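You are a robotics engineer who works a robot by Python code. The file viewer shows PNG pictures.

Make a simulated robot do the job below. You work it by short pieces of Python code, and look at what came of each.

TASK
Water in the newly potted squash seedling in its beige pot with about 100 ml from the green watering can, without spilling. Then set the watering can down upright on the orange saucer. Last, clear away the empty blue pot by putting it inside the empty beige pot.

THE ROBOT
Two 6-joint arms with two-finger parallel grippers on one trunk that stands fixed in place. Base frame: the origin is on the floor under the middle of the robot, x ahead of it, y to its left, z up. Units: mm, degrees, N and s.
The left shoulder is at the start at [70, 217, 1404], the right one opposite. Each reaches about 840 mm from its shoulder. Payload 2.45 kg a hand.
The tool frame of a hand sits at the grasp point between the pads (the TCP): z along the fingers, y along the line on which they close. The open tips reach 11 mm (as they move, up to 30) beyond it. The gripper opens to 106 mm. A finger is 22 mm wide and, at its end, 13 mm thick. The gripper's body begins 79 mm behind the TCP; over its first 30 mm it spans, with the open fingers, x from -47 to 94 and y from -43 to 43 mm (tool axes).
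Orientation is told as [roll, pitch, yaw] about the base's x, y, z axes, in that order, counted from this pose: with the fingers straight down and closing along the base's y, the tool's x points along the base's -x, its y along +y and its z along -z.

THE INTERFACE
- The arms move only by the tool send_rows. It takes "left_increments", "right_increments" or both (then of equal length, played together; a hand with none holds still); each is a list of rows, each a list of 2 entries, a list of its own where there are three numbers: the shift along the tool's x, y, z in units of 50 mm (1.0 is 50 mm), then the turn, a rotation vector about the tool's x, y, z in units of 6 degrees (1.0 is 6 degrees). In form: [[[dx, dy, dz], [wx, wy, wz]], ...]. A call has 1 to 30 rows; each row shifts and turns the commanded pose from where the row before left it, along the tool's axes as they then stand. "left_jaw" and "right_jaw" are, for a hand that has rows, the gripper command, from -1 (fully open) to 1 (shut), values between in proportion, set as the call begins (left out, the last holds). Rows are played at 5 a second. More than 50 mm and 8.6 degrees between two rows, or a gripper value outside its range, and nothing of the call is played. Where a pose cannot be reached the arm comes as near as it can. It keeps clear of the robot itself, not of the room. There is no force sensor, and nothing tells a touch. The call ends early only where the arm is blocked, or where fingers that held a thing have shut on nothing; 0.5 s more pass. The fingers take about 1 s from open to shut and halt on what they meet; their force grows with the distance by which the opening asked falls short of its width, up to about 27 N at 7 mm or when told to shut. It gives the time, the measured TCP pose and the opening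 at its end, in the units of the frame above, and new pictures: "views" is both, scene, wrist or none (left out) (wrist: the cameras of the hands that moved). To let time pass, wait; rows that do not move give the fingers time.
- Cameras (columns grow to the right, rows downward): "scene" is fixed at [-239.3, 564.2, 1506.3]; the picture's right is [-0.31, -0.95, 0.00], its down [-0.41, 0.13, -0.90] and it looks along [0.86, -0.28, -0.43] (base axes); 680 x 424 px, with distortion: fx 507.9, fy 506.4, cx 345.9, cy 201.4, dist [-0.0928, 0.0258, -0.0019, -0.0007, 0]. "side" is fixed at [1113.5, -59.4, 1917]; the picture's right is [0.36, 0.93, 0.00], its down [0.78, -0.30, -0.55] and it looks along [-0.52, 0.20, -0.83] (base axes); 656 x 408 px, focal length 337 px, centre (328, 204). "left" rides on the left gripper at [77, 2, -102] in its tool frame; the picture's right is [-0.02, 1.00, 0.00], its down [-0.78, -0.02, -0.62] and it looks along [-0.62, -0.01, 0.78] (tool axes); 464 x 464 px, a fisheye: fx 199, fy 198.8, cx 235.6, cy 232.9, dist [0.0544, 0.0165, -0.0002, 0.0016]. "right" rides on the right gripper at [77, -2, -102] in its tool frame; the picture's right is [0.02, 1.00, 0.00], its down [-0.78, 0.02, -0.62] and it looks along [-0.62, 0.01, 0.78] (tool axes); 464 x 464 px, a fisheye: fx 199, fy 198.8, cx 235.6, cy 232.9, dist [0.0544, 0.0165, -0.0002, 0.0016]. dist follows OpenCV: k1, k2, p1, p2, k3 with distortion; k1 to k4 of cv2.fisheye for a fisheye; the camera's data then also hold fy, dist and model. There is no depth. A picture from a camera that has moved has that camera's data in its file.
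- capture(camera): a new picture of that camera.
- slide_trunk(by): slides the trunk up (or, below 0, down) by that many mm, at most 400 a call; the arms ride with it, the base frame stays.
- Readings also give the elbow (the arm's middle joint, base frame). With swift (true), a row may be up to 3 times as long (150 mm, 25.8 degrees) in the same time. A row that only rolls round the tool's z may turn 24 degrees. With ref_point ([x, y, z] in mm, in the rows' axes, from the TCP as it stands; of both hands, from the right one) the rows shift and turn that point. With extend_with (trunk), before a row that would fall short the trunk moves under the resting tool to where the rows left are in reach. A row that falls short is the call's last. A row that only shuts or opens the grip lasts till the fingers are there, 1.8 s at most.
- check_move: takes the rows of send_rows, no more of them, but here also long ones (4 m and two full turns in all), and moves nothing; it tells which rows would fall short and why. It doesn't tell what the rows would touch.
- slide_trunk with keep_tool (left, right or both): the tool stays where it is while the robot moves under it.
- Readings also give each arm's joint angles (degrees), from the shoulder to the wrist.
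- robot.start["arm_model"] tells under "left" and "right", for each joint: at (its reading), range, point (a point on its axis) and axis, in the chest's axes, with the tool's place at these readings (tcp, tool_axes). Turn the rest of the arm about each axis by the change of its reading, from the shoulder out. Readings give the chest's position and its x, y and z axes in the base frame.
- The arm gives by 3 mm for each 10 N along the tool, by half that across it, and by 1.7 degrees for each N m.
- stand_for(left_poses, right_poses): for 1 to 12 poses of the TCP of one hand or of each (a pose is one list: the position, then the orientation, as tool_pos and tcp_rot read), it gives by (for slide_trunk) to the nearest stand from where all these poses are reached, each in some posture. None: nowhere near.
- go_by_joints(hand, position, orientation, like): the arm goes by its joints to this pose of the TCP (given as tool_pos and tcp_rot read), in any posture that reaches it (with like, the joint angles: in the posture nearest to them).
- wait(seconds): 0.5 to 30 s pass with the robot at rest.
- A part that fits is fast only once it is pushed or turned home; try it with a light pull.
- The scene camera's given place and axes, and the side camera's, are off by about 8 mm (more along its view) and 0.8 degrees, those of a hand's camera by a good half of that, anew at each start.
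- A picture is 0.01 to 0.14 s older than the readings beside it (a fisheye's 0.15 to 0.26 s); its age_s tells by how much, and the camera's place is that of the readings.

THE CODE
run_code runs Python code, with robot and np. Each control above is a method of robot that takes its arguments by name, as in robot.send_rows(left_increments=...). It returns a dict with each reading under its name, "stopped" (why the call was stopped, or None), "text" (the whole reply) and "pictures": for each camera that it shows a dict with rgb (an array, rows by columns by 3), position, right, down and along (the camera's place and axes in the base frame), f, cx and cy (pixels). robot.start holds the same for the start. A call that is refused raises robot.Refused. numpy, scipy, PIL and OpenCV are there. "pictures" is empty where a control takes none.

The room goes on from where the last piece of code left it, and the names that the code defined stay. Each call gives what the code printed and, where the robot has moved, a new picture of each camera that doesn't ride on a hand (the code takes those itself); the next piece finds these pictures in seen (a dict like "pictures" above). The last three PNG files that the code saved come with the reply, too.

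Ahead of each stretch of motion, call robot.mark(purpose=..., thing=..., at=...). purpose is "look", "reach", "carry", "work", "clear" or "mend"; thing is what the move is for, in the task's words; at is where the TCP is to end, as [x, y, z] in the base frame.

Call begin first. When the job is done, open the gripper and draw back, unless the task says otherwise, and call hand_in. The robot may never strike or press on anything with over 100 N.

Request:
begin()

```text
The code runs in /workdir/runs/start0.
clock: 0.0
left_tool_pos: [417.2, 439.1, 1304.3]
left_tcp_rot: [-0.1, 0.1, 0.0]
left_opening: 106.2
left_joint angles: [3.5, 113.8, 0.0, 105.2, 113.9, -87.1, 13.8]
left_elbow: [90.7, 486.6, 1524.7]
right_tool_pos: [641.5, -215.8, 1151.6]
right_tcp_rot: [0.0, 0.0, 0.0]
right_opening: 105.9
right_joint angles: [55.7, 0.0, 0.0, 59.5, 0.0, -115.0, 0.0]
right_elbow: [330.6, -215.7, 1262.1]
trunk travel left (down, up): [-877.0, 63.0]
chest position: [5.6, 0.6, 1404.4]
chest axes: [[1.0, 0.0001, -0.0035], [-0.0001, 1.0, -0.0008], [0.0035, 0.0008, 1.0]]
at 0 s; pictures: scene, side
```

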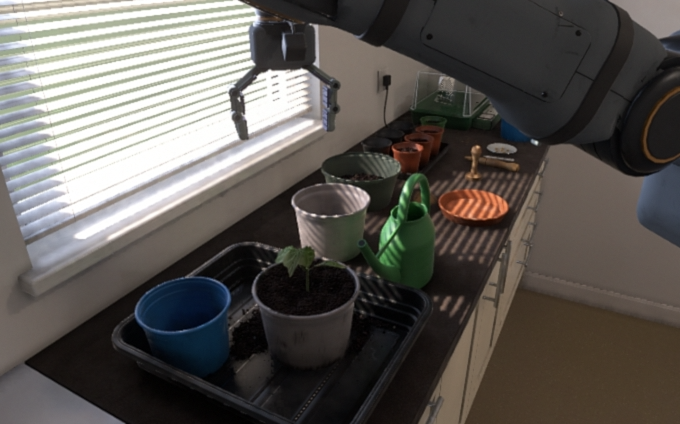

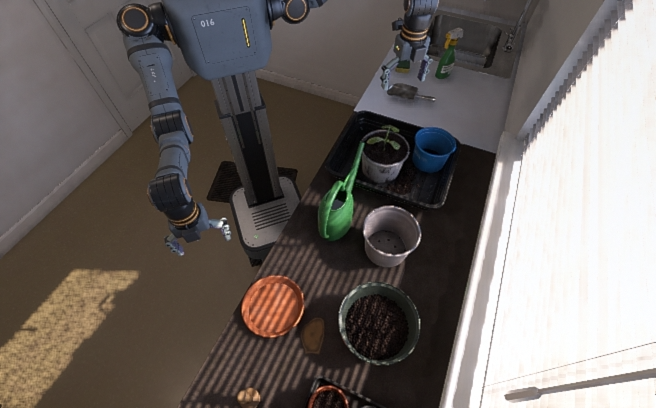

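```python
import numpy as np, cv2, json
from PIL import Image
s=robot.start
for k,v in s.items():
    if k not in('pictures','text'): print(k, v)
print(s['pictures'].keys())
for c in ['scene','side','left','right']:
    r=robot.capture(camera=c)
    p=r['pictures'][c]
    print(c,{k:v for k,v in p.items() if k!='rgb'}, p['rgb'].shape)
    globals()['P0_'+c]=p
    Image.fromarray(p['rgb']).save(f'raw_{c}.png')
def up(p,name,box=None,s=3):
    im=Image.fromarray(p['rgb'])
    if box: im=im.crop(box)
    im=im.resize((int(im.width*s),int(im.height*s)),Image.BICUBIC); im.save(name)
up(P0_scene,'a.png',s=2.5); up(P0_left,'b.png',s=2); up(P0_right,'c.png',s=2)
```

```text
stopped None
clock 0.0
left_tool_pos [417.2, 439.1, 1304.3]
left_tcp_rot [-0.1, 0.1, 0.0]
left_opening 106.2
left_joint angles [3.5, 113.8, 0.0, 105.2, 113.9, -87.1, 13.8]
left_elbow [90.7, 486.6, 1524.7]
right_tool_pos [641.5, -215.8, 1151.6]
right_tcp_rot [0.0, 0.0, 0.0]
right_opening 105.9
right_joint angles [55.7, 0.0, 0.0, 59.5, 0.0, -115.0, 0.0]
right_elbow [330.6, -215.7, 1262.1]
trunk travel left (down, up) [-877.0, 63.0]
chest position [5.6, 0.6, 1404.4]
chest axes [[1.0, 0.0001, -0.0035], [-0.0001, 1.0, -0.0008], [0.0035, 0.0008, 1.0]]
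arm_model {'left': {'at': [3.45, 113.81, 0.0, 105.16, 113.86, -87.11, 13.84], 'range': [[-66.0, 170.0], [-23.0, 147.0], [0.0, 0.0], [2.0, 144.0], [-164.0, 164.0], [-115.0, 55.0], [-172.0, 172.0]], 'point': [[65.1, 146.5, 0.7], [65.1, 215.5, 0.8], [62.8, 297.1, 36.8], [86.9, 487.7, 122.8], [194.0, 489.1, 130.3], [406.6, 436.6, 120.6], [407.0, 436.7, 65.6]], 'axis': [[0.0, -1.0, -0.0008], [0.998, -0.0001, 0.0637], [0.0, 0.0, 0.0], [0.0583, 0.4045, -0.9127], [-0.97, 0.2392, 0.0441], [-0.2396, -0.9709, -0.0023], [-0.0067, -0.0007, 1.0]], 'slides': [False, False, False, False, False, False, False], 'tcp': [408.1, 436.8, -96.4], 'tool_axes': [[-1.0, 0.0003, -0.0067], [0.0003, 1.0, 0.0007], [0.0067, 0.0007, -1.0]]}, 'right': {'at': [55.68, 0.0, 0.0, 59.48, 0.0, -115.02, 0.01], 'range': [[-66.0, 170.0], [-23.0, 147.0], [0.0, 0.0], [2.0, 144.0], [-164.0, 164.0], [-115.0, 55.0], [-172.0, 172.0]], 'point': [[65.1, -148.8, 0.5], [65.1, -217.9, 0.4], [139.0, -217.8, -49.6], [328.0, -217.8, -142.0], [433.9, -217.8, -124.6], [632.0, -217.9, -30.7], [632.4, -217.8, -85.7]], 'axis': [[0.0, -1.0, -0.0008], [-0.561, 0.0007, -0.8278], [0.0, 0.0, 0.0], [0.0, -1.0, -0.0008], [0.9037, -0.0004, 0.4282], [0.0, -1.0, -0.0008], [0.0059, 0.0008, -1.0]], 'slides': [False, False, False, False, False, False, False], 'tcp': [633.3, -217.7, -247.7], 'tool_axes': [[-1.0, 0.0002, -0.0059], [0.0002, 1.0, 0.0008], [0.0059, 0.0008, -1.0]]}}
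dict_keys(['scene', 'right', 'left', 'side'])
scene {'position': array([-239.3,  564.2, 1506.3]), 'right': array([-0.3077, -0.9515,  0.    ]), 'down': array([-0.4135,  0.1337, -0.9007]), 'along': array([ 0.857 , -0.2771, -0.4345]), 'f': 507.9, 'cx': 345.9, 'cy': 201.4, 'fy': 506.4, 'dist': array([-0.0928,  0.0258, -0.0019, -0.0007,  0.    ]), 'model': 'radial', 'age_s': 0.09} (424, 680, 3)
side {'position': array([1113.5,  -59.4, 1917. ]), 'right': array([0.359 , 0.9333, 0.    ]), 'down': array([ 0.7777, -0.2992, -0.5529]), 'along': array([-0.5161,  0.1985, -0.8332]), 'f': 337.1, 'cx': 328.0, 'cy': 204.0, 'age_s': 0.114} (408, 656, 3)
left {'position': array([ 339.4,  440.1, 1404.4]), 'right': array([ 0.0218,  0.9998, -0.002 ]), 'down': array([ 0.7834, -0.0158,  0.6213]), 'along': array([ 0.6212, -0.0151, -0.7836]), 'f': 199.0, 'cx': 235.6, 'cy': 232.9, 'fy': 198.8, 'dist': array([ 0.0544,  0.0165, -0.0002,  0.0016]), 'model': 'fisheye', 'age_s': 0.18} (464, 464, 3)
right {'position': array([ 565. , -217.2, 1254.4]), 'right': array([-0.0215,  0.9998, -0.0014]), 'down': array([0.7834, 0.0178, 0.6214]), 'along': array([ 0.6212,  0.0122, -0.7836]), 'f': 199.0, 'cx': 235.6, 'cy': 232.9, 'fy': 198.8, 'dist': array([ 0.0544,  0.0165, -0.0002,  0.0016]), 'model': 'fisheye', 'age_s': 0.2} (464, 464, 3)
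at 0 s; pictures: a.png, b.png, c.png
```

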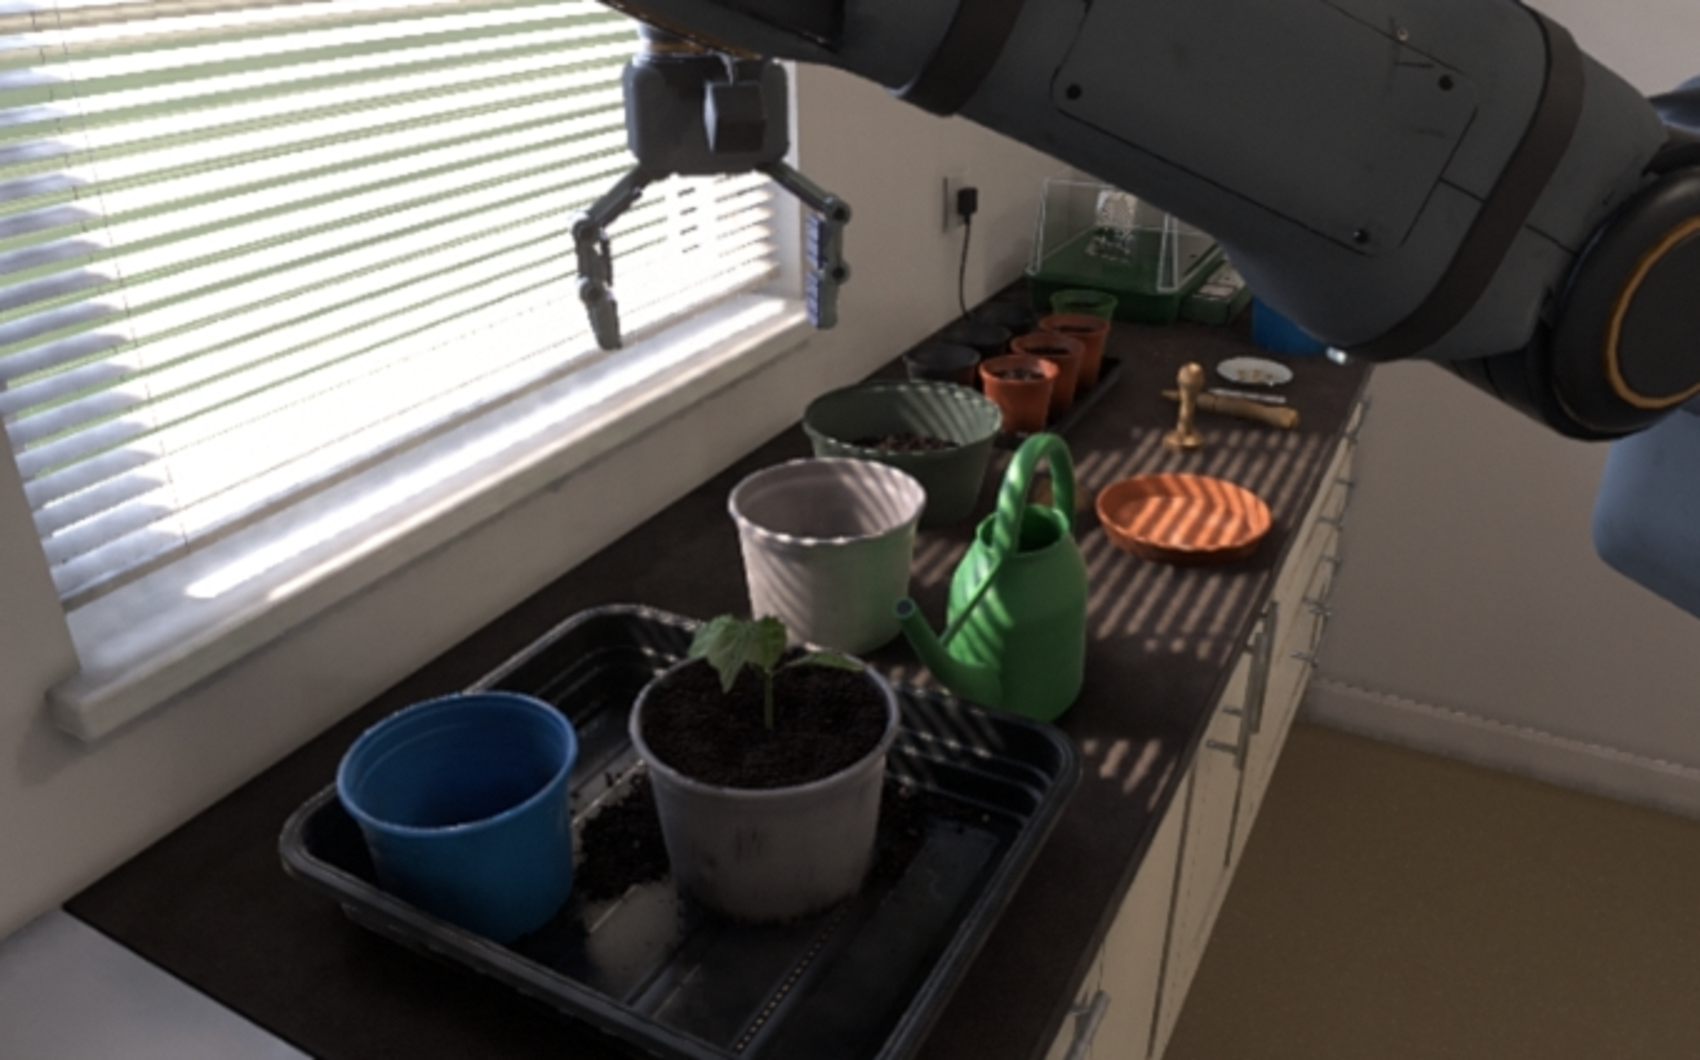

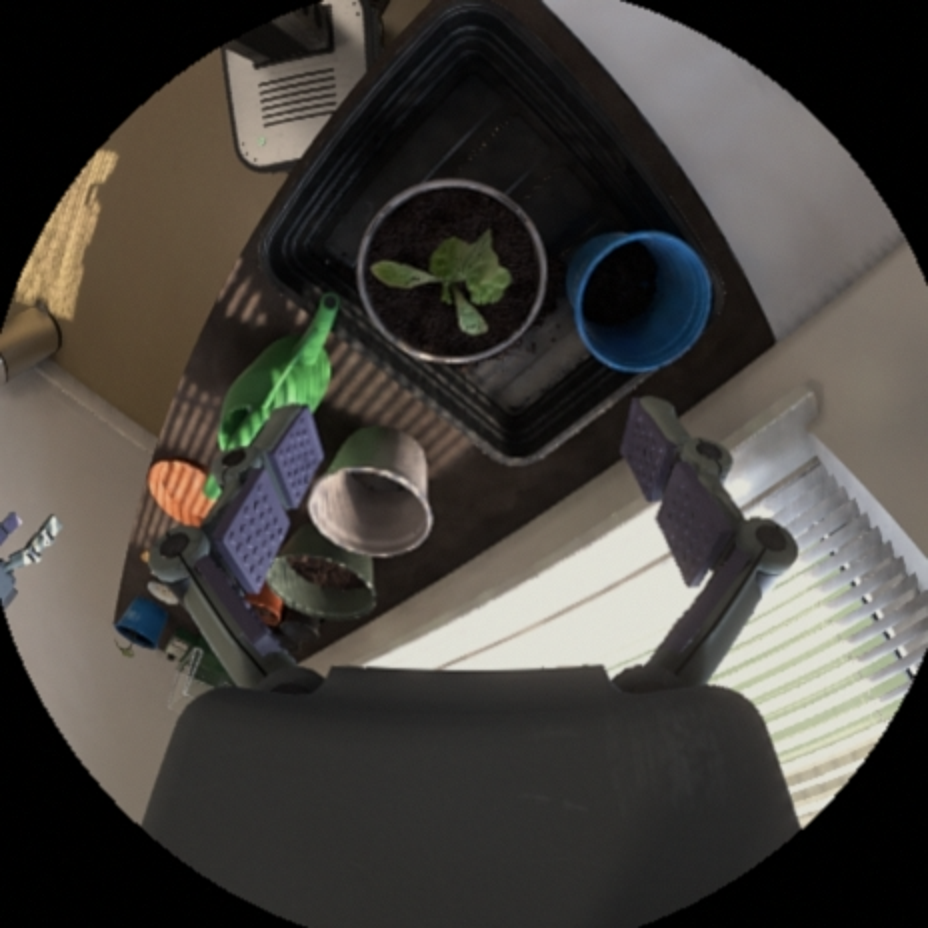

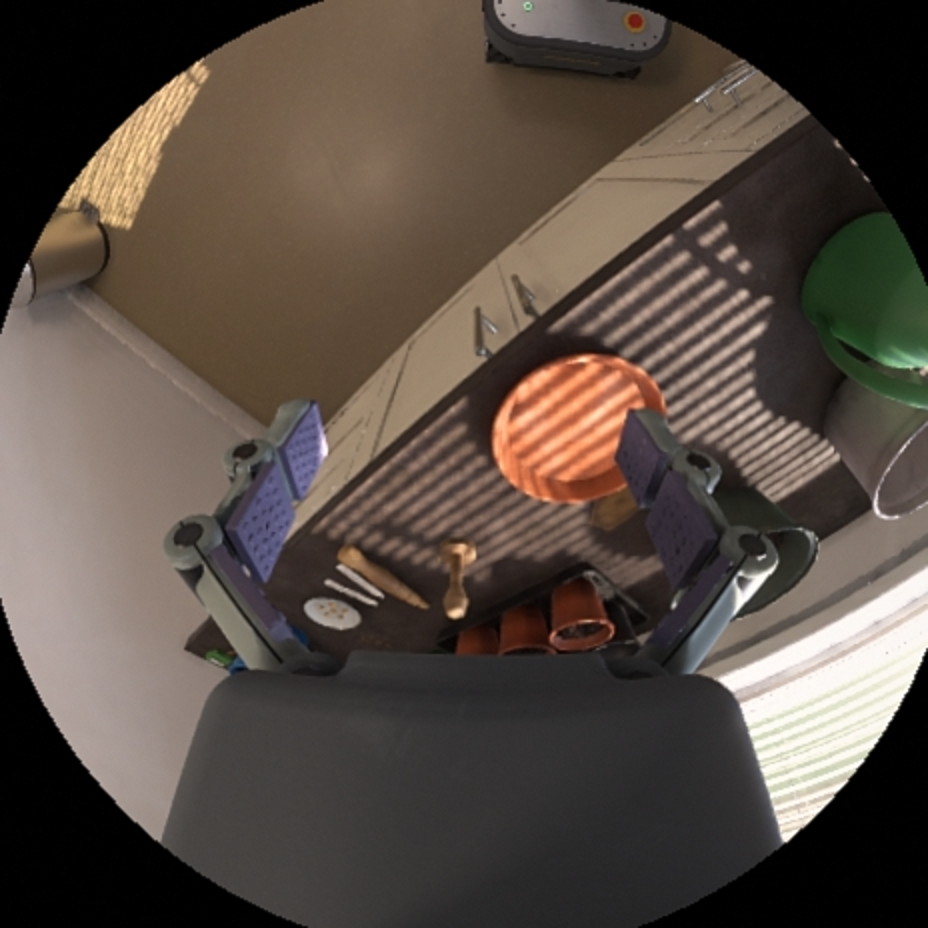

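```python
def up(p,name,box=None,s=3,gain=1.0,grid=10):
    a=p['rgb'] if isinstance(p,dict) else p
    if gain!=1: a=(255*np.clip((a/255.)**(1/gain),0,1)).astype(np.uint8)
    if box is None: box=(0,0,a.shape[1],a.shape[0])
    x0,y0,x1,y1=box
    im=np.array(Image.fromarray(a).crop(box).resize((int((x1-x0)*s),int((y1-y0)*s)),Image.BICUBIC))
    if grid:
        for x in range((x0+grid-1)//grid*grid,x1,grid):
            X=int((x-x0+0.5)*s); cv2.line(im,(X,0),(X,8),(255,255,0),1)
            if x%(2*grid)==0: cv2.putText(im,str(x),(X-12,20),0,0.4,(255,255,0),1)
        for y in range((y0+grid-1)//grid*grid,y1,grid):
            Y=int((y-y0+0.5)*s); cv2.line(im,(0,Y),(8,Y),(255,255,0),1)
            if y%(2*grid)==0: cv2.putText(im,str(y),(10,Y+4),0,0.4,(255,255,0),1)
    Image.fromarray(im).save(name)
    return im
up(P0_scene,'a.png',(330,160,470,310),s=7,gain=1.4)
up(P0_side,'b.png',(300,110,470,280),s=6,gain=1.4)
up(P0_left,'c.png',(80,120,240,300),s=6,gain=1.3)
```

```text
at 0 s; pictures: a.png, b.png, c.png
```

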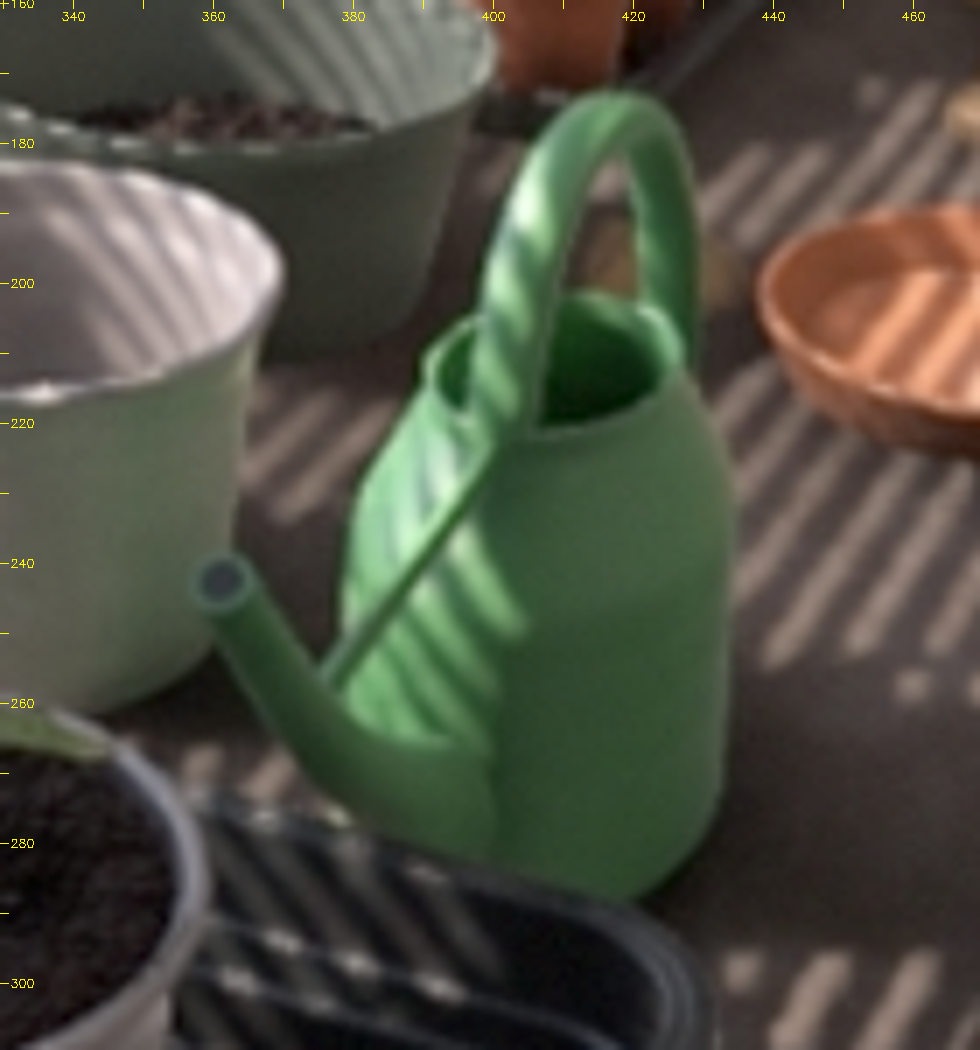

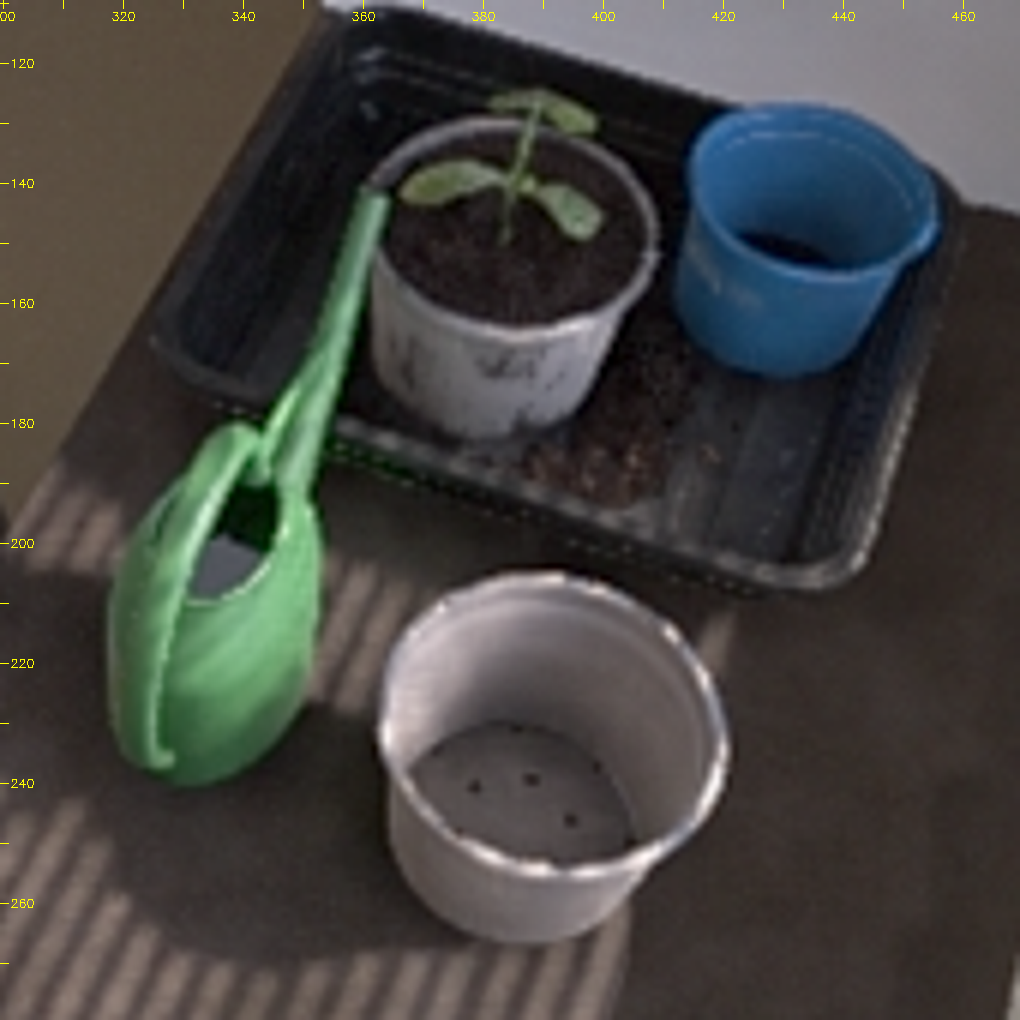

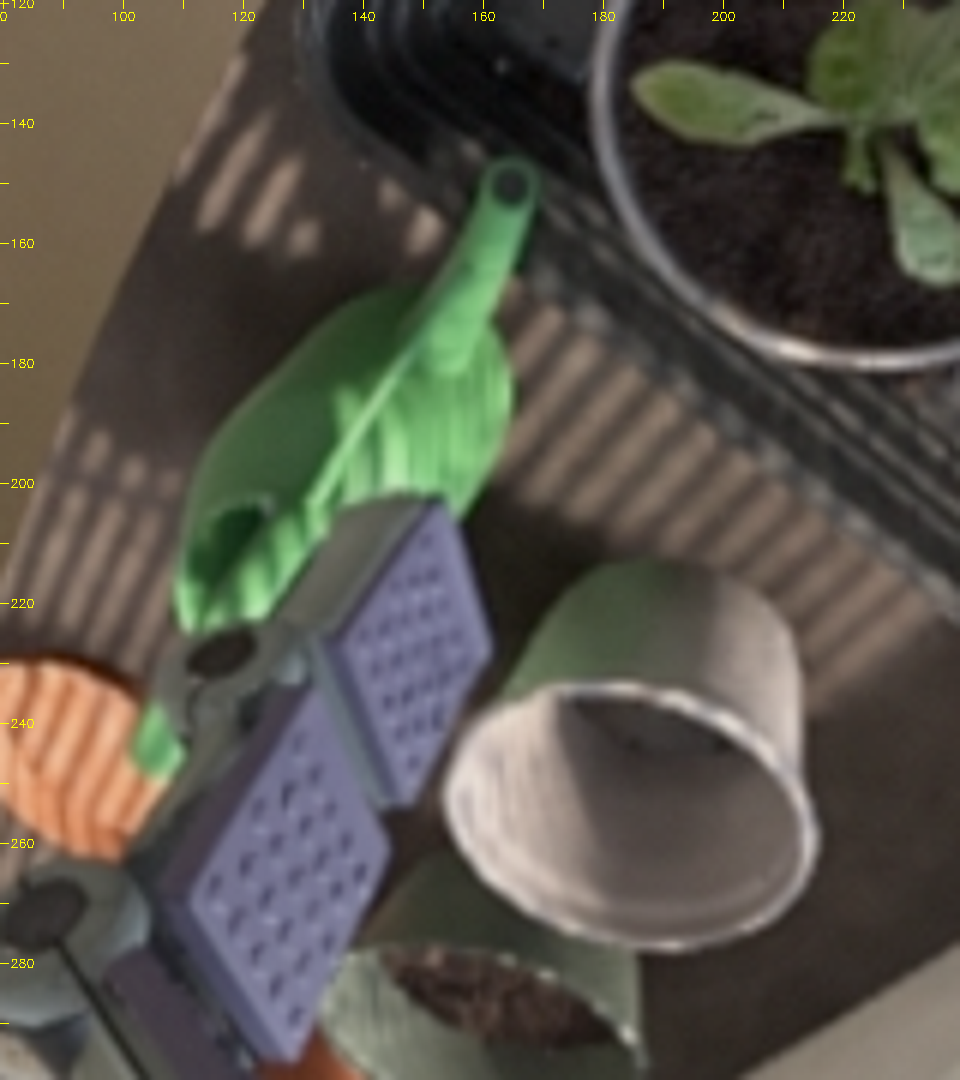

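```python
from scipy.spatial.transform import Rotation as Rot
from scipy.optimize import least_squares
def camR(p): 
    M=np.array([p['right'],p['down'],p['along']],float)
    U,_,Vt=np.linalg.svd(M); return U@Vt
def Kof(p): return np.array([[p['f'],0,p['cx']],[0,p.get('fy',p['f']),p['cy']],[0,0,1.]])
def proj(p,X):
    X=np.atleast_2d(np.array(X,float)); Xc=(X-np.array(p['position']))@camR(p).T
    m=p.get('model')
    if m=='fisheye':
        r=np.hypot(Xc[:,0],Xc[:,1]); th=np.arctan2(r,Xc[:,2]); k=p['dist']
        td=th*(1+k[0]*th**2+k[1]*th**4+k[2]*th**6+k[3]*th**8)
        xy=Xc[:,:2]/np.maximum(r,1e-9)[:,None]*td[:,None]
    else:
        xy=Xc[:,:2]/Xc[:,2:]
        if m is not None:
            k1,k2,p1,p2,k3=p['dist']; x,y=xy.T; r2=x*x+y*y; c=1+k1*r2+k2*r2**2+k3*r2**3
            xy=np.c_[x*c+2*p1*x*y+p2*(r2+2*x*x), y*c+p1*(r2+2*y*y)+2*p2*x*y]
    return xy*[p['f'],p.get('fy',p['f'])]+[p['cx'],p['cy']]
def ray(p,uv):
    uv=np.atleast_2d(np.array(uv,float)); m=p.get('model')
    if m=='fisheye':
        xy=(uv-[p['cx'],p['cy']])/[p['f'],p['fy']]; td=np.linalg.norm(xy,axis=1); th=td.copy(); k=p['dist']
        for _ in range(20):
            f=th*(1+k[0]*th**2+k[1]*th**4+k[2]*th**6+k[3]*th**8)-td
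            th-=f/(1+3*k[0]*th**2+5*k[1]*th**4+7*k[2]*th**6+9*k[3]*th**8)
        d=np.c_[xy/np.maximum(td,1e-9)[:,None]*np.sin(th)[:,None],np.cos(th)]
    else:
        xy=cv2.undistortPoints(uv.reshape(-1,1,2),Kof(p),np.array(p.get('dist',np.zeros(5)),float)).reshape(-1,2)
        d=np.c_[xy,np.ones(len(xy))]
    d=d@camR(p); return d/np.linalg.norm(d,axis=1)[:,None]
def tri(*obs):
    A=np.zeros((3,3));b=np.zeros(3)
    for p,uv in obs:
        d=ray(p,uv)[0]; M=np.eye(3)-np.outer(d,d); A+=M; b+=M@p['position']
    X=np.linalg.solve(A,b)
    return X.round(1),[ (proj(p,X)[0]-uv).round(1).tolist() for p,uv in obs]
def onz(p,uv,z):
    d=ray(p,uv); o=np.array(p['position']); return o+d*((z-o[2])/d[:,2])[:,None]
print('tip',tri((P0_scene,(361,242.5)),(P0_side,(362,142)),(P0_left,(164.5,150.5))))
up(P0_right,'a.png',(330,80,464,280),s=5,gain=1.5)
up(P0_side,'b.png',(220,250,440,408),s=5,gain=1.4)
up(P0_scene,'c.png',(100,160,400,424),s=4,gain=1.6)
```

```text
tip (array([ 415. ,  327.7, 1098.5]), [[-0.1, -0.1], [-0.7, -0.2], [1.3, 0.6]])
at 0 s; pictures: a.png, b.png, c.png
```

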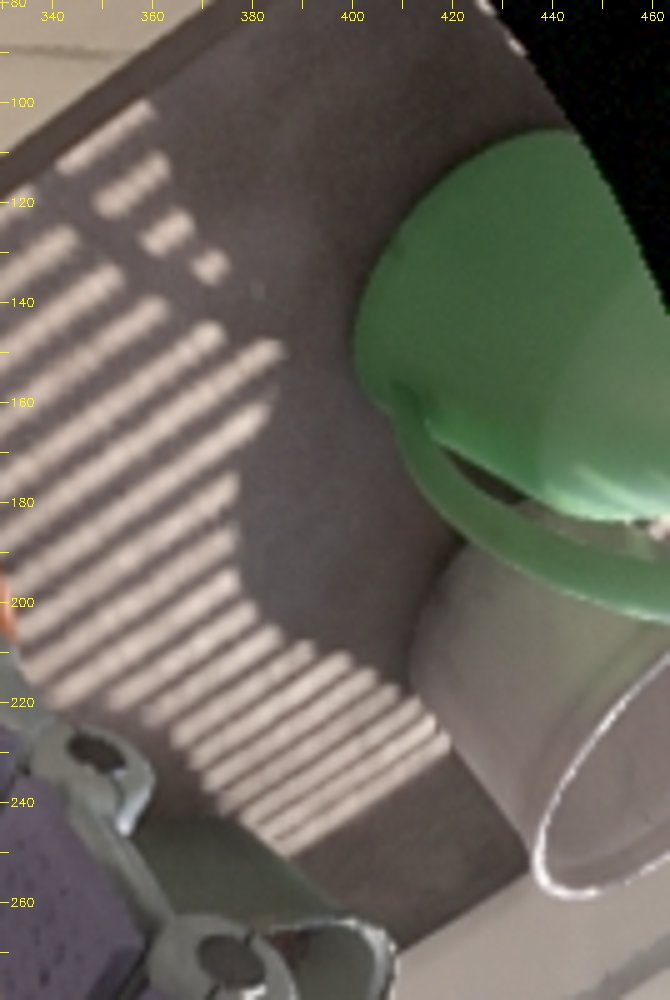

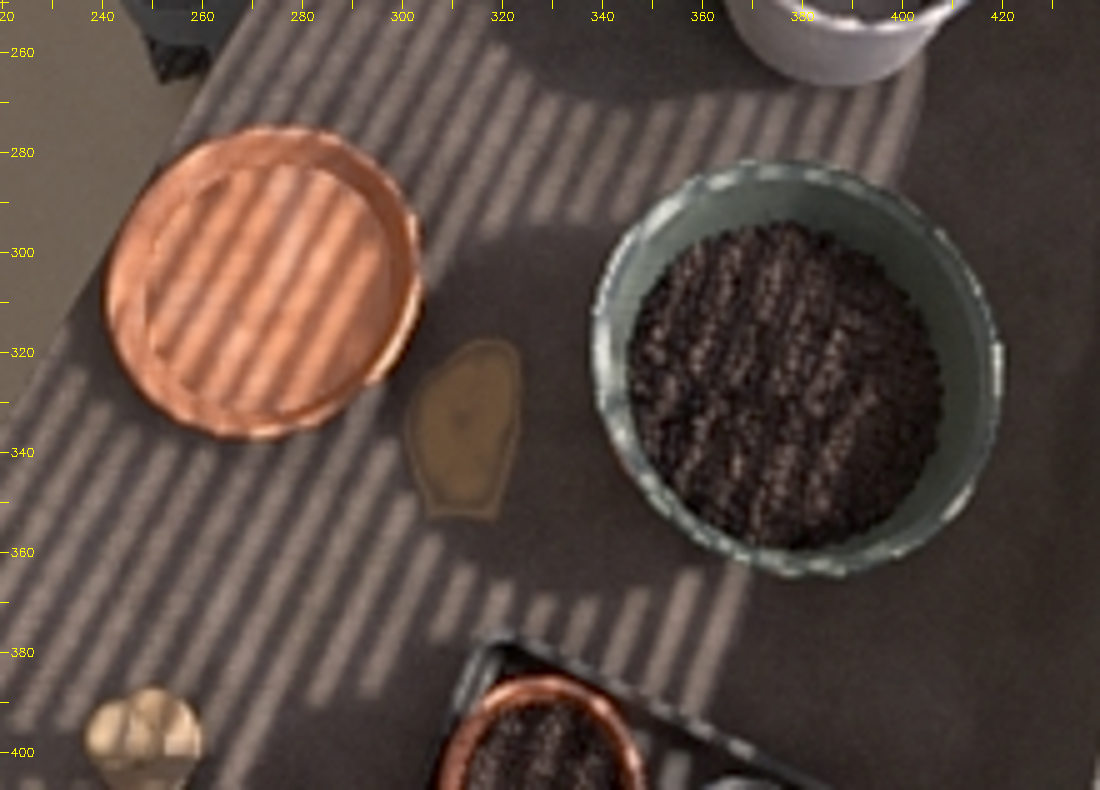

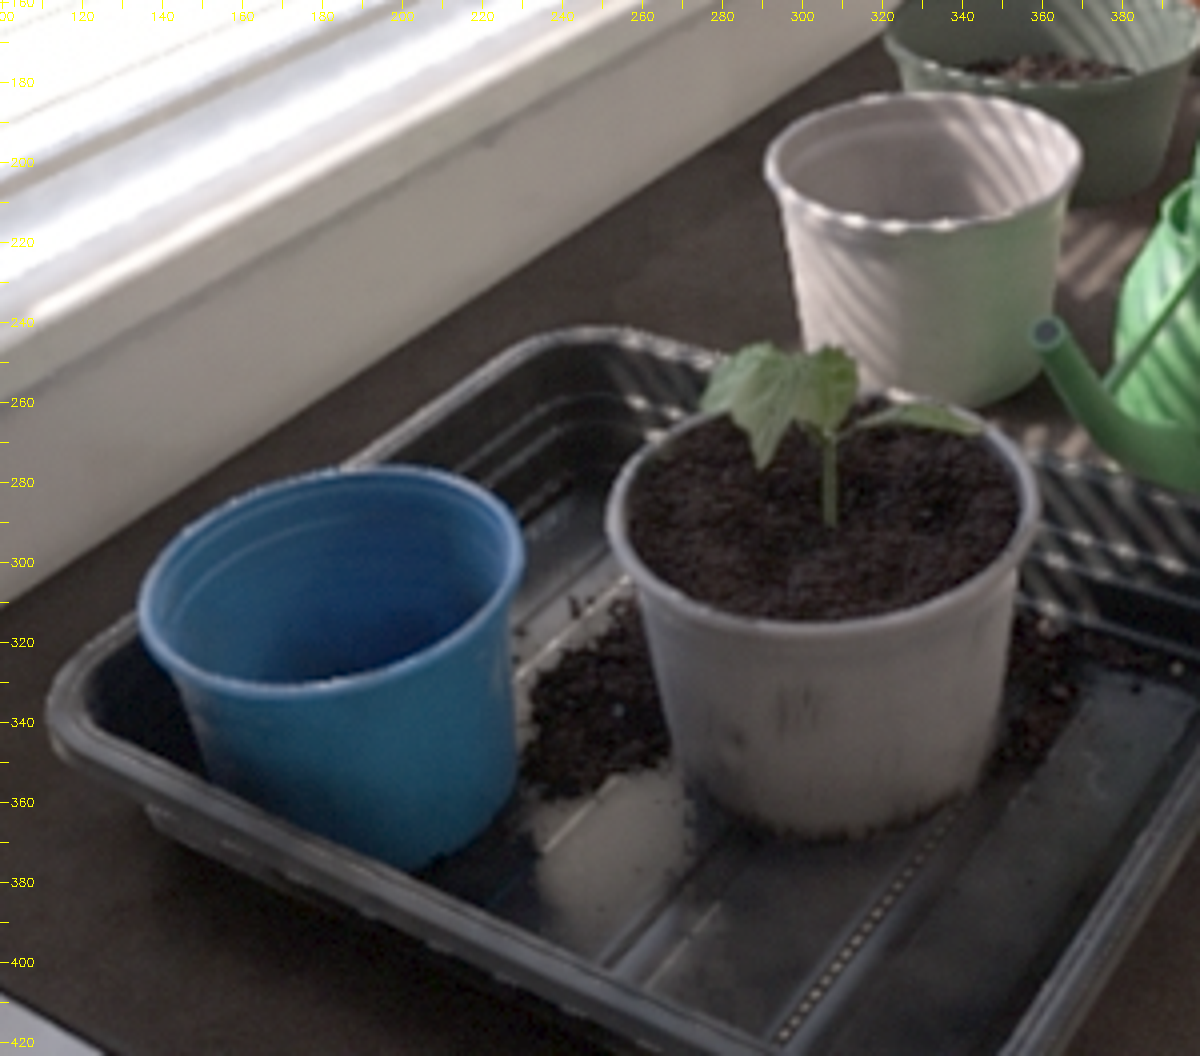

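```python
up(P0_left,'a.png',(160,70,380,200),s=5,gain=1.4)
up(P0_right,'b.png',(200,150,350,330),s=5,gain=1.2)
up(P0_scene,'c.png',(380,110,540,240),s=6,gain=1.3)
```

```text
at 0 s; pictures: a.png, b.png, c.png
```

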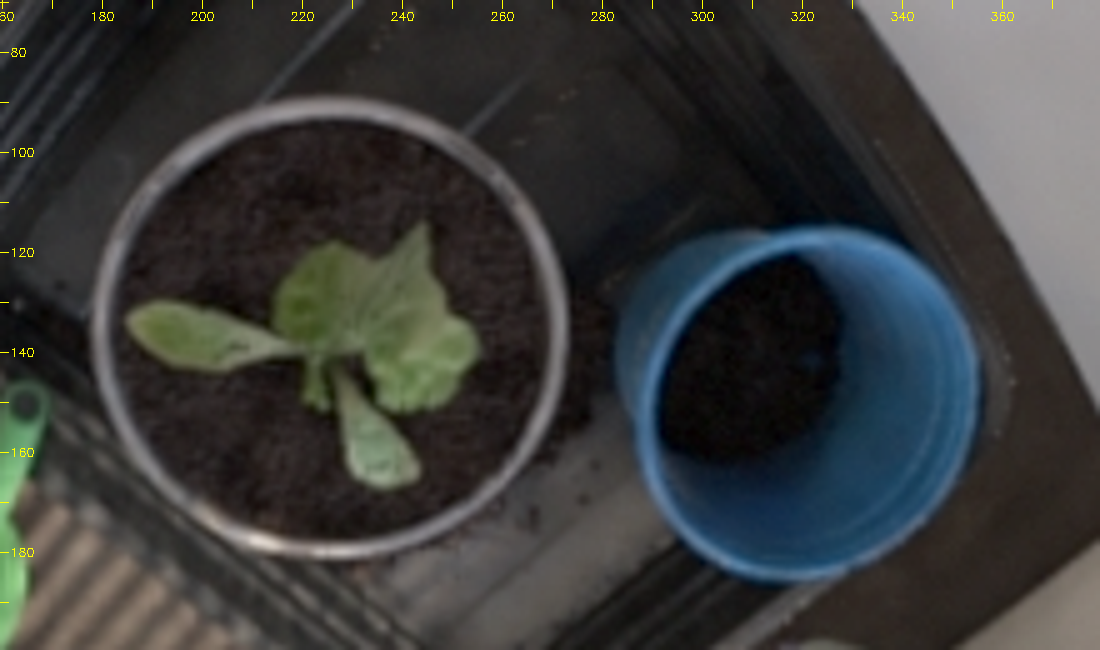

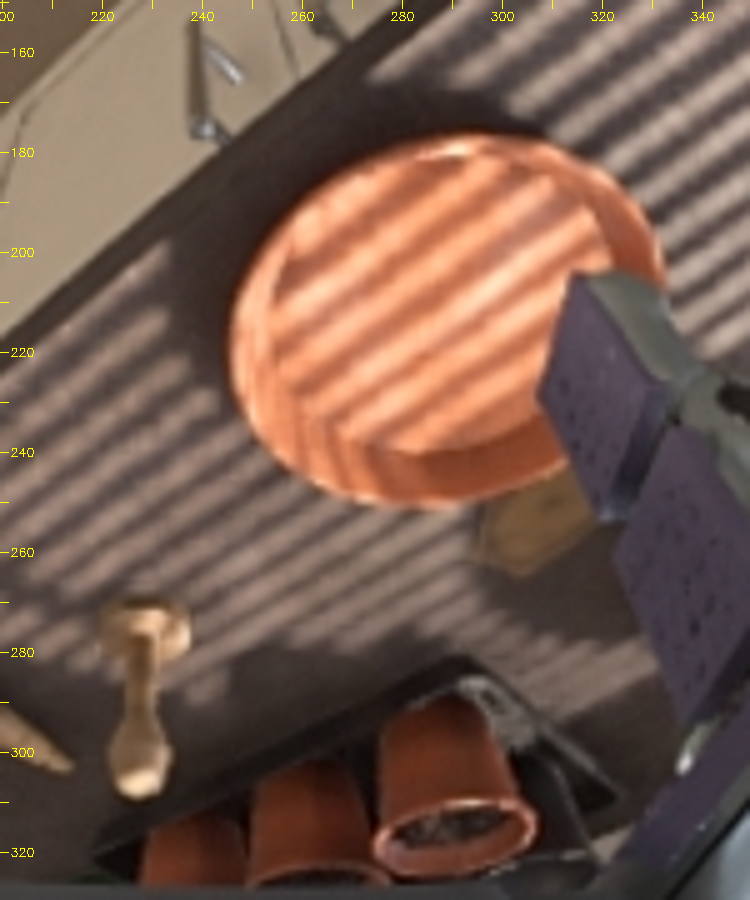

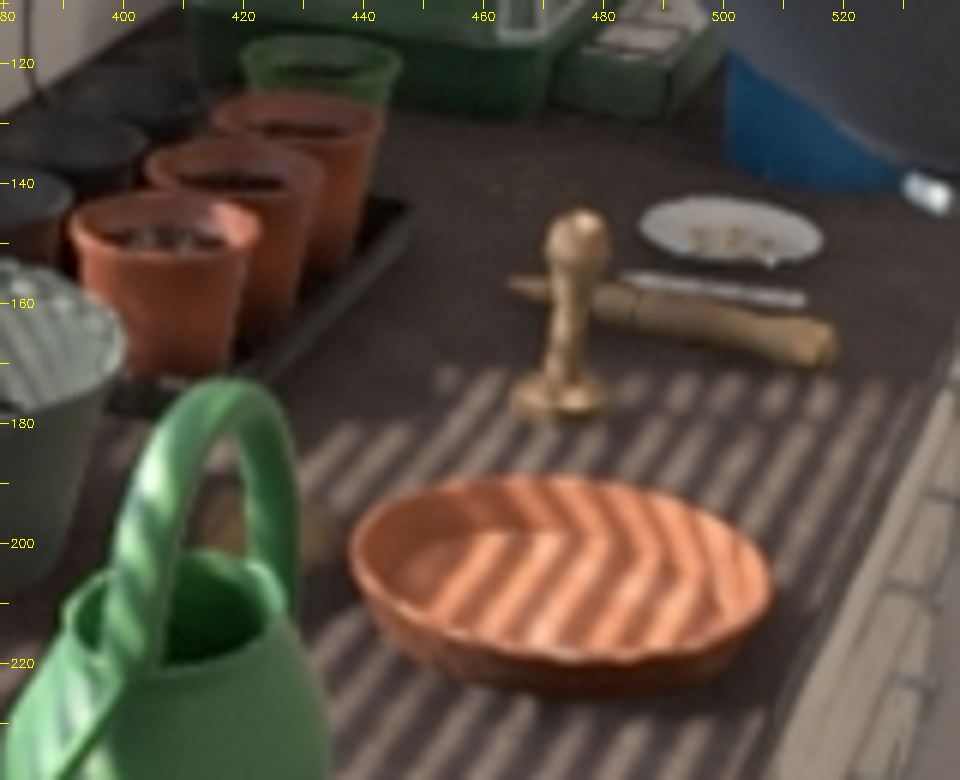

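```python
def cv(box,s,pts): return np.array(pts,float)/s+np.array(box[:2])-0.5
obs={
'seed':[('left',cv((160,70),5,[(330,106),(558,330),(330,550),(102,330),(170,172),(490,172),(490,490),(165,485)])),
 ('scene',cv((100,160),4,[(615,520),(1032,500),(820,628),(680,600),(960,595),(680,428),(980,425)])),
 ('side',cv((300,110),6,[(510,122),(652,240),(520,333),(385,170),(420,295),(610,305),(620,165)]))],
'blue':[('left',cv((160,70),5,[(830,234),(972,390),(790,574),(648,410),(700,293),(930,283),(915,520),(685,525)])),
 ('scene',cv((100,160),4,[(146,610),(518,550),(300,688),(380,470),(230,505),(440,642),(480,495),(190,668)])),
 ('side',cv((300,110),6,[(790,107),(935,215),(830,275),(692,180),(730,245),(900,255),(890,145),(725,122)]))],
'beige':[('left',cv((80,120),6,[(610,688),(815,845),(670,945),(450,800),(500,718),(750,735),(770,918),(530,895)])),
 ('scene',cv((100,160),4,[(772,165),(1076,155),(920,225),(920,97),(820,205),(1030,200),(820,115),(1030,115)])),
 ('side',cv((300,110),6,[(540,578),(724,745),(560,868),(385,720),(430,615),(670,630),(670,835),(440,830)])),
 ('right',cv((330,80),5,[(665,660),(590,745),(540,860),(570,893),(660,860)]))],
'saucer':[('side',cv((220,250),5,[(280,130),(418,275),(250,433),(108,290),(162,177),(378,177),(375,378),(152,393)])),
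 ('scene',cv((380,110),6,[(357,555),(768,580),(550,480),(590,657),(430,625),(710,635),(420,497),(700,512)])),
 ('right',cv((200,150),5,[(480,139),(236,350),(420,500),(302,207),(618,187),(292,458),(550,468),(658,270)]))],
'bowl':[('side',cv((220,250),5,[(780,167),(998,360),(820,568),(600,340),(660,215),(940,235),(955,505),(660,495)])),
 ('scene',np.array([(806,420),(1001,415),(900,382),(900,453),(840,445),(970,441),(840,390),(970,393)])/2.5-0.5)],
}
pts={'tip':[('scene',(361.2,242.5)),('side',(362,142)),('left',(164.5,150.5))],
 'knob':[('scene',(475.8,149.2)),('right',(227.5,303.1))],
 'stem':[('scene',(307,290.5)),('side',(383.5,149.5))]}
C0={'scene':P0_scene,'side':P0_side,'left':P0_left,'right':P0_right}
def adj(p,d):
    q=dict(p); R=Rot.from_rotvec(np.radians(d[3:])).as_matrix()
    q['position']=np.array(p['position'])+d[:3]
    for k in('right','down','along'): q[k]=R@np.array(p[k])
    return q
init={'seed':[370,420,1060,80],'blue':[350,580,1040,60],'beige':[640,290,1060,80],'saucer':[760,-80,950,90],'bowl':[880,200,1050,110]}
names=list(obs); cn=list(C0); pn=list(pts)
th=np.linspace(0,2*np.pi,361)
def circ(c): return np.c_[c[0]+c[3]*np.cos(th),c[1]+c[3]*np.sin(th),np.full(len(th),c[2])]
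def dpoly(uv,poly):
    a=poly[:-1];b=poly[1:];ab=b-a
    out=[]
    for q in uv:
        t=np.clip(((q-a)*ab).sum(1)/np.maximum((ab*ab).sum(1),1e-12),0,1); d=q-(a+t[:,None]*ab); n=np.linalg.norm(d,axis=1); i=n.argmin()
        out.append(n[i]*np.sign(ab[i,0]*d[i,1]-ab[i,1]*d[i,0]))
    return np.array(out)
def res(x,show=False):
    r=[];C={}
    for i,c in enumerate(cn):
        d=x[6*i:6*i+6]; C[c]=adj(C0[c],d); k=1 if i<2 else .55
        r+=list(d[:3]/(6*k))+list(d[3:]/(.5*k))
    o=24
    for n in names:
        c=x[o:o+4];o+=4
        for cam,uv in obs[n]:
            e=dpoly(uv,proj(C[cam],circ(c))); r+=list(e/0.6)
            if show: print(n,cam,e.round(1))
    for n in pn:
        X=x[o:o+3];o+=3
        for cam,uv in pts[n]:
            e=proj(C[cam],X)[0]-uv; r+=list(e/0.7)
            if show: print(n,cam,e.round(1))
    return np.array(r)
x0=np.r_[np.zeros(24),np.concatenate([init[n] for n in names]),np.concatenate([tri(*[(C0[c],u) for c,u in pts[n]])[0] for n in pn])]
sol=least_squares(res,x0); x=sol.x; res(x,True)
D={c:x[6*i:6*i+6] for i,c in enumerate(cn)}; C={c:adj(C0[c],D[c]) for c in cn}
for c in cn: print(c,D[c].round(2))
OB={n:x[24+4*i:28+4*i] for i,n in enumerate(names)}
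for n in names: print(n,OB[n].round(1))
print(x[24+4*len(names):].reshape(-1,3).round(1))
```

```text
seed left [ 0.1 -0.2 -0.   0.1 -0.3 -0.2  0.2  0.7]
seed scene [ 0.   0.   0.  -0.2  0.5 -0.1 -0.5]
seed side [ 0.2  0.   0.3 -0.1 -0.8 -0.4  0.5]
blue left [ 0.7  0.   0.2 -0.3 -0.1 -0.2 -0.1 -0.2]
blue scene [ 0.1  0.6  0.2 -0.1  0.2 -1.  -0.4 -0.1]
blue side [-0.3  0.7 -0.1  0.4  0.7 -0.5 -1.1  0.1]
beige left [ 0.1  0.3  0.1  1.1 -0.4  0.3  0.2 -1.3]
beige scene [-0.2  0.2  0.2 -0.5 -0.8 -0.9 -0.3 -0.7]
beige side [ 0.1  0.7 -0.3  0.1 -0.1  0.3 -0.5  1.1]
beige right [-0.3 -0.1  0.3  0.1 -0.1]
saucer side [ 0.3  0.6 -0.   0.8  0.4 -0.5  0.5 -0.2]
saucer scene [ 0.1 -0.1  0.2  0.2  0.5 -1.1 -0.6  0.6]
saucer right [-0.4  0.  -0.5  0.1  0.3 -0.4  0.1 -0.5]
bowl side [-0.4  0.4 -0.2  0.5 -0.4  0.3 -0.  -0.3]
bowl scene [-0.2  0.8 -0.1  0.1  0.3 -0.7 -0.2 -0.3]
tip scene [ 0.2 -0. ]
tip side [-0.3 -0.2]
tip left [0.3 0.1]
knob scene [0. 0.]
knob right [0. 0.]
stem scene [-0. -0.]
stem side [-0.1  0. ]
scene [-5.14 -4.3  -2.41  0.17 -0.33  0.48]
side [ 0.83 -6.03 -5.8   0.32  0.   -0.1 ]
left [ 2.42  2.68 -0.08  0.02 -0.3  -0.26]
right [-1.11  0.44  2.57 -0.12 -0.22  0.26]
seed [ 417.3  421.8 1036.9   82.8]
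blue [ 445.4  613.7 1023.   -70.8]
beige [ 722.2  294.1 1033.8   82.7]
saucer [ 778.8 -103.2  936.4   87.4]
bowl [ 944.4  148.8 1010.3  102.8]
[[ 418.1  327.9 1096.4]
 [ 986.4 -226.2 1000.7]
 [ 417.6  420.  1023.5]]
at 0 s; pictures: none, as the robot has not moved
```

```python
OB['blue'][3]=abs(OB['blue'][3])
sc,sd,lf,rt=C['scene'],C['side'],C['left'],C['right']
print('brace top',tri((sc,(399.5,224)),(sd,(343.5,188)),(lf,(132,204))))
print('brace spout',tri((sc,(376,257.5)),(lf,(150,176))))
print('handle low',tri((sd,(326,236)),(rt,(410,159))))
print('handle top',tri((sc,(417,175.5)),(sd,(330,198))))
# counter: stain corners & tamper base
print('stain',tri((sd,(305,353)),(rt,(295,261))),tri((sd,(318.5,353)),(rt,(303.5,264.5))))
print('tamper base',tri((sc,(472.5,176)),(rt,(228.5,275))))
im=up(sd,'a.png',(305,130,385,250),s=9,gain=1.2)
im=up(sd,'b.png',(180,0,530,408),s=3,gain=1.4)
```

```text
brace top (array([ 539.1,  210.6, 1049.8]), [[-0.8, -0.3], [-1.1, -0.2], [1.0, 0.2]])
brace spout (array([ 487.7,  266. , 1020.6]), [[4.8, -2.5], [4.5, -0.8]])
handle low (array([625.1, 122.3, 938.2]), [[0.1, -0.3], [-0.4, 0.2]])
handle top (array([ 604.4,  144.4, 1115. ]), [[1.0, 0.0], [0.7, 0.1]])
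stain (array([930.8, -55.6, 910. ]), [[0.5, -0.5], [-0.7, 0.1]]) (array([945.2, -24. , 908.5]), [[-0.5, 0.5], [0.6, -0.1]])
tamper base (array([ 986.1, -225.7,  913.8]), [[0.3, 0.4], [0.2, 0.5]])
at 0 s; pictures: a.png, b.png
```

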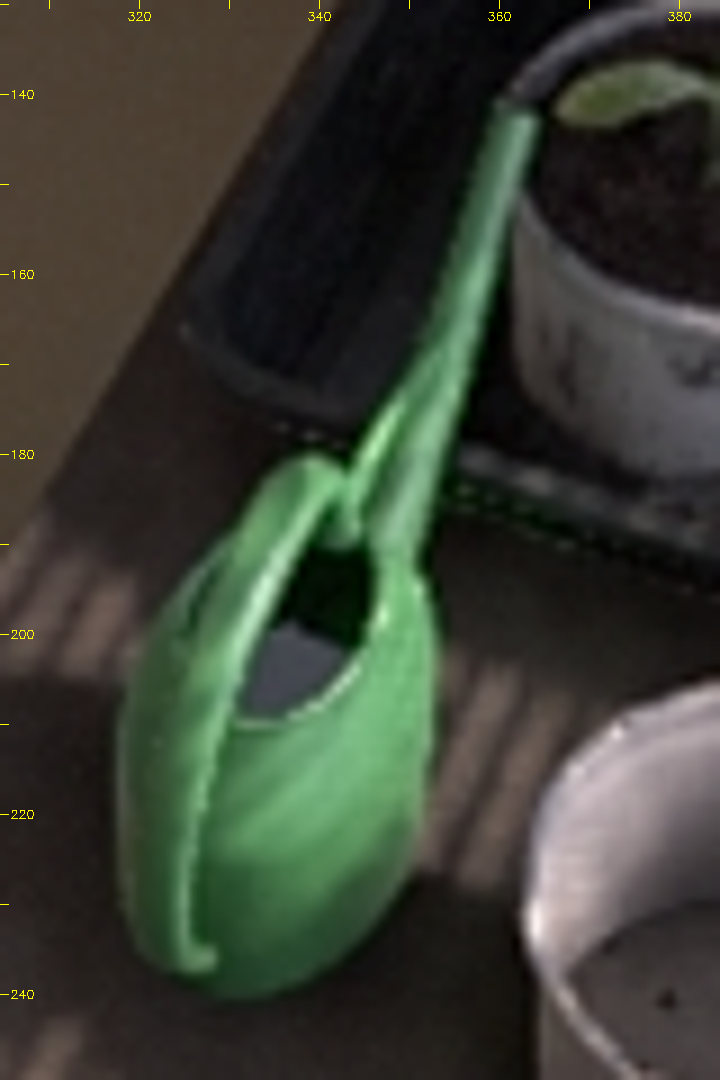

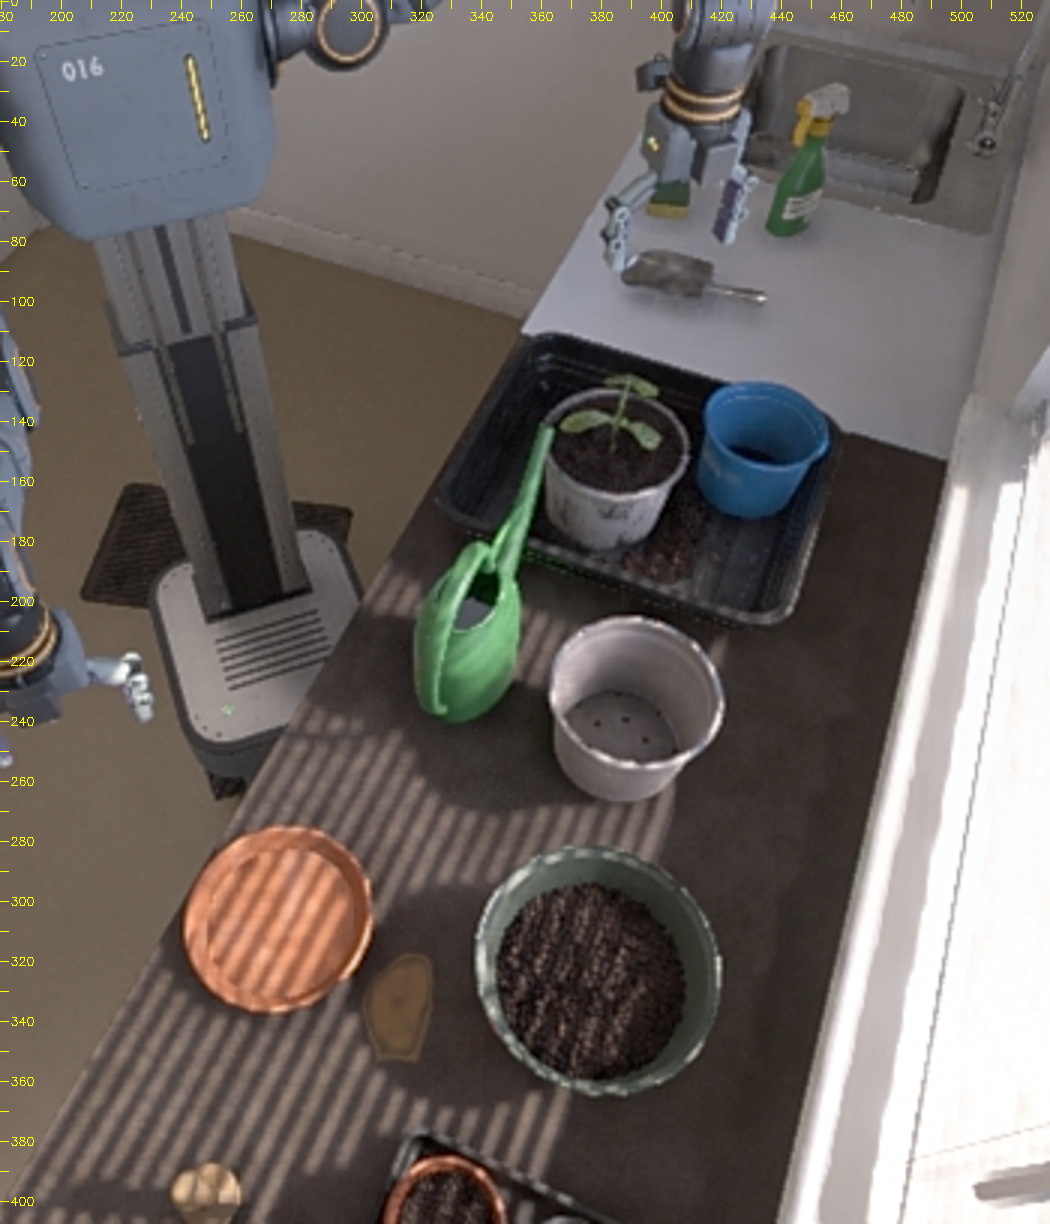

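```python
ZT=909.5
O=np.array([580.,168.,ZT]); az=np.radians(135.2)
U=np.array([np.cos(az),np.sin(az),0]); W=np.array([0,0,1.]); V=np.cross(W,U)
def rect(p,O,U,W,ur=(-130,260),wr=(-10,240),s=2.5,gain=1.3):
    us=np.arange(ur[0],ur[1],1/s); ws=np.arange(wr[1],wr[0],-1/s)
    uu,ww=np.meshgrid(us,ws); X=O+uu.reshape(-1,1)*U+ww.reshape(-1,1)*W
    uv=proj(p,X).astype(np.float32).reshape(*uu.shape,2)
    a=(255*(p['rgb']/255.)**(1/gain)).astype(np.uint8)
    im=cv2.remap(a,uv[...,0],uv[...,1],cv2.INTER_CUBIC)
    for u in range(ur[0]//20*20+20,ur[1],20):
        for w in range(wr[0]//20*20+20,wr[1],20):
            cv2.circle(im,(int((u-ur[0])*s),int((wr[1]-w)*s)),1,(255,255,0),-1)
        cv2.putText(im,str(u),(int((u-ur[0])*s)-10,12),0,0.35,(255,255,0),1)
    for w in range(wr[0]//20*20+20,wr[1],20): cv2.putText(im,str(w),(0,int((wr[1]-w)*s)+4),0,0.35,(255,255,0),1)
    return im
for n,p in zip('abc',(sc,sd,rt)): Image.fromarray(rect(p,O,U,W)).save(n+'.png')
```

```text
at 0 s; pictures: a.png, b.png, c.png
```

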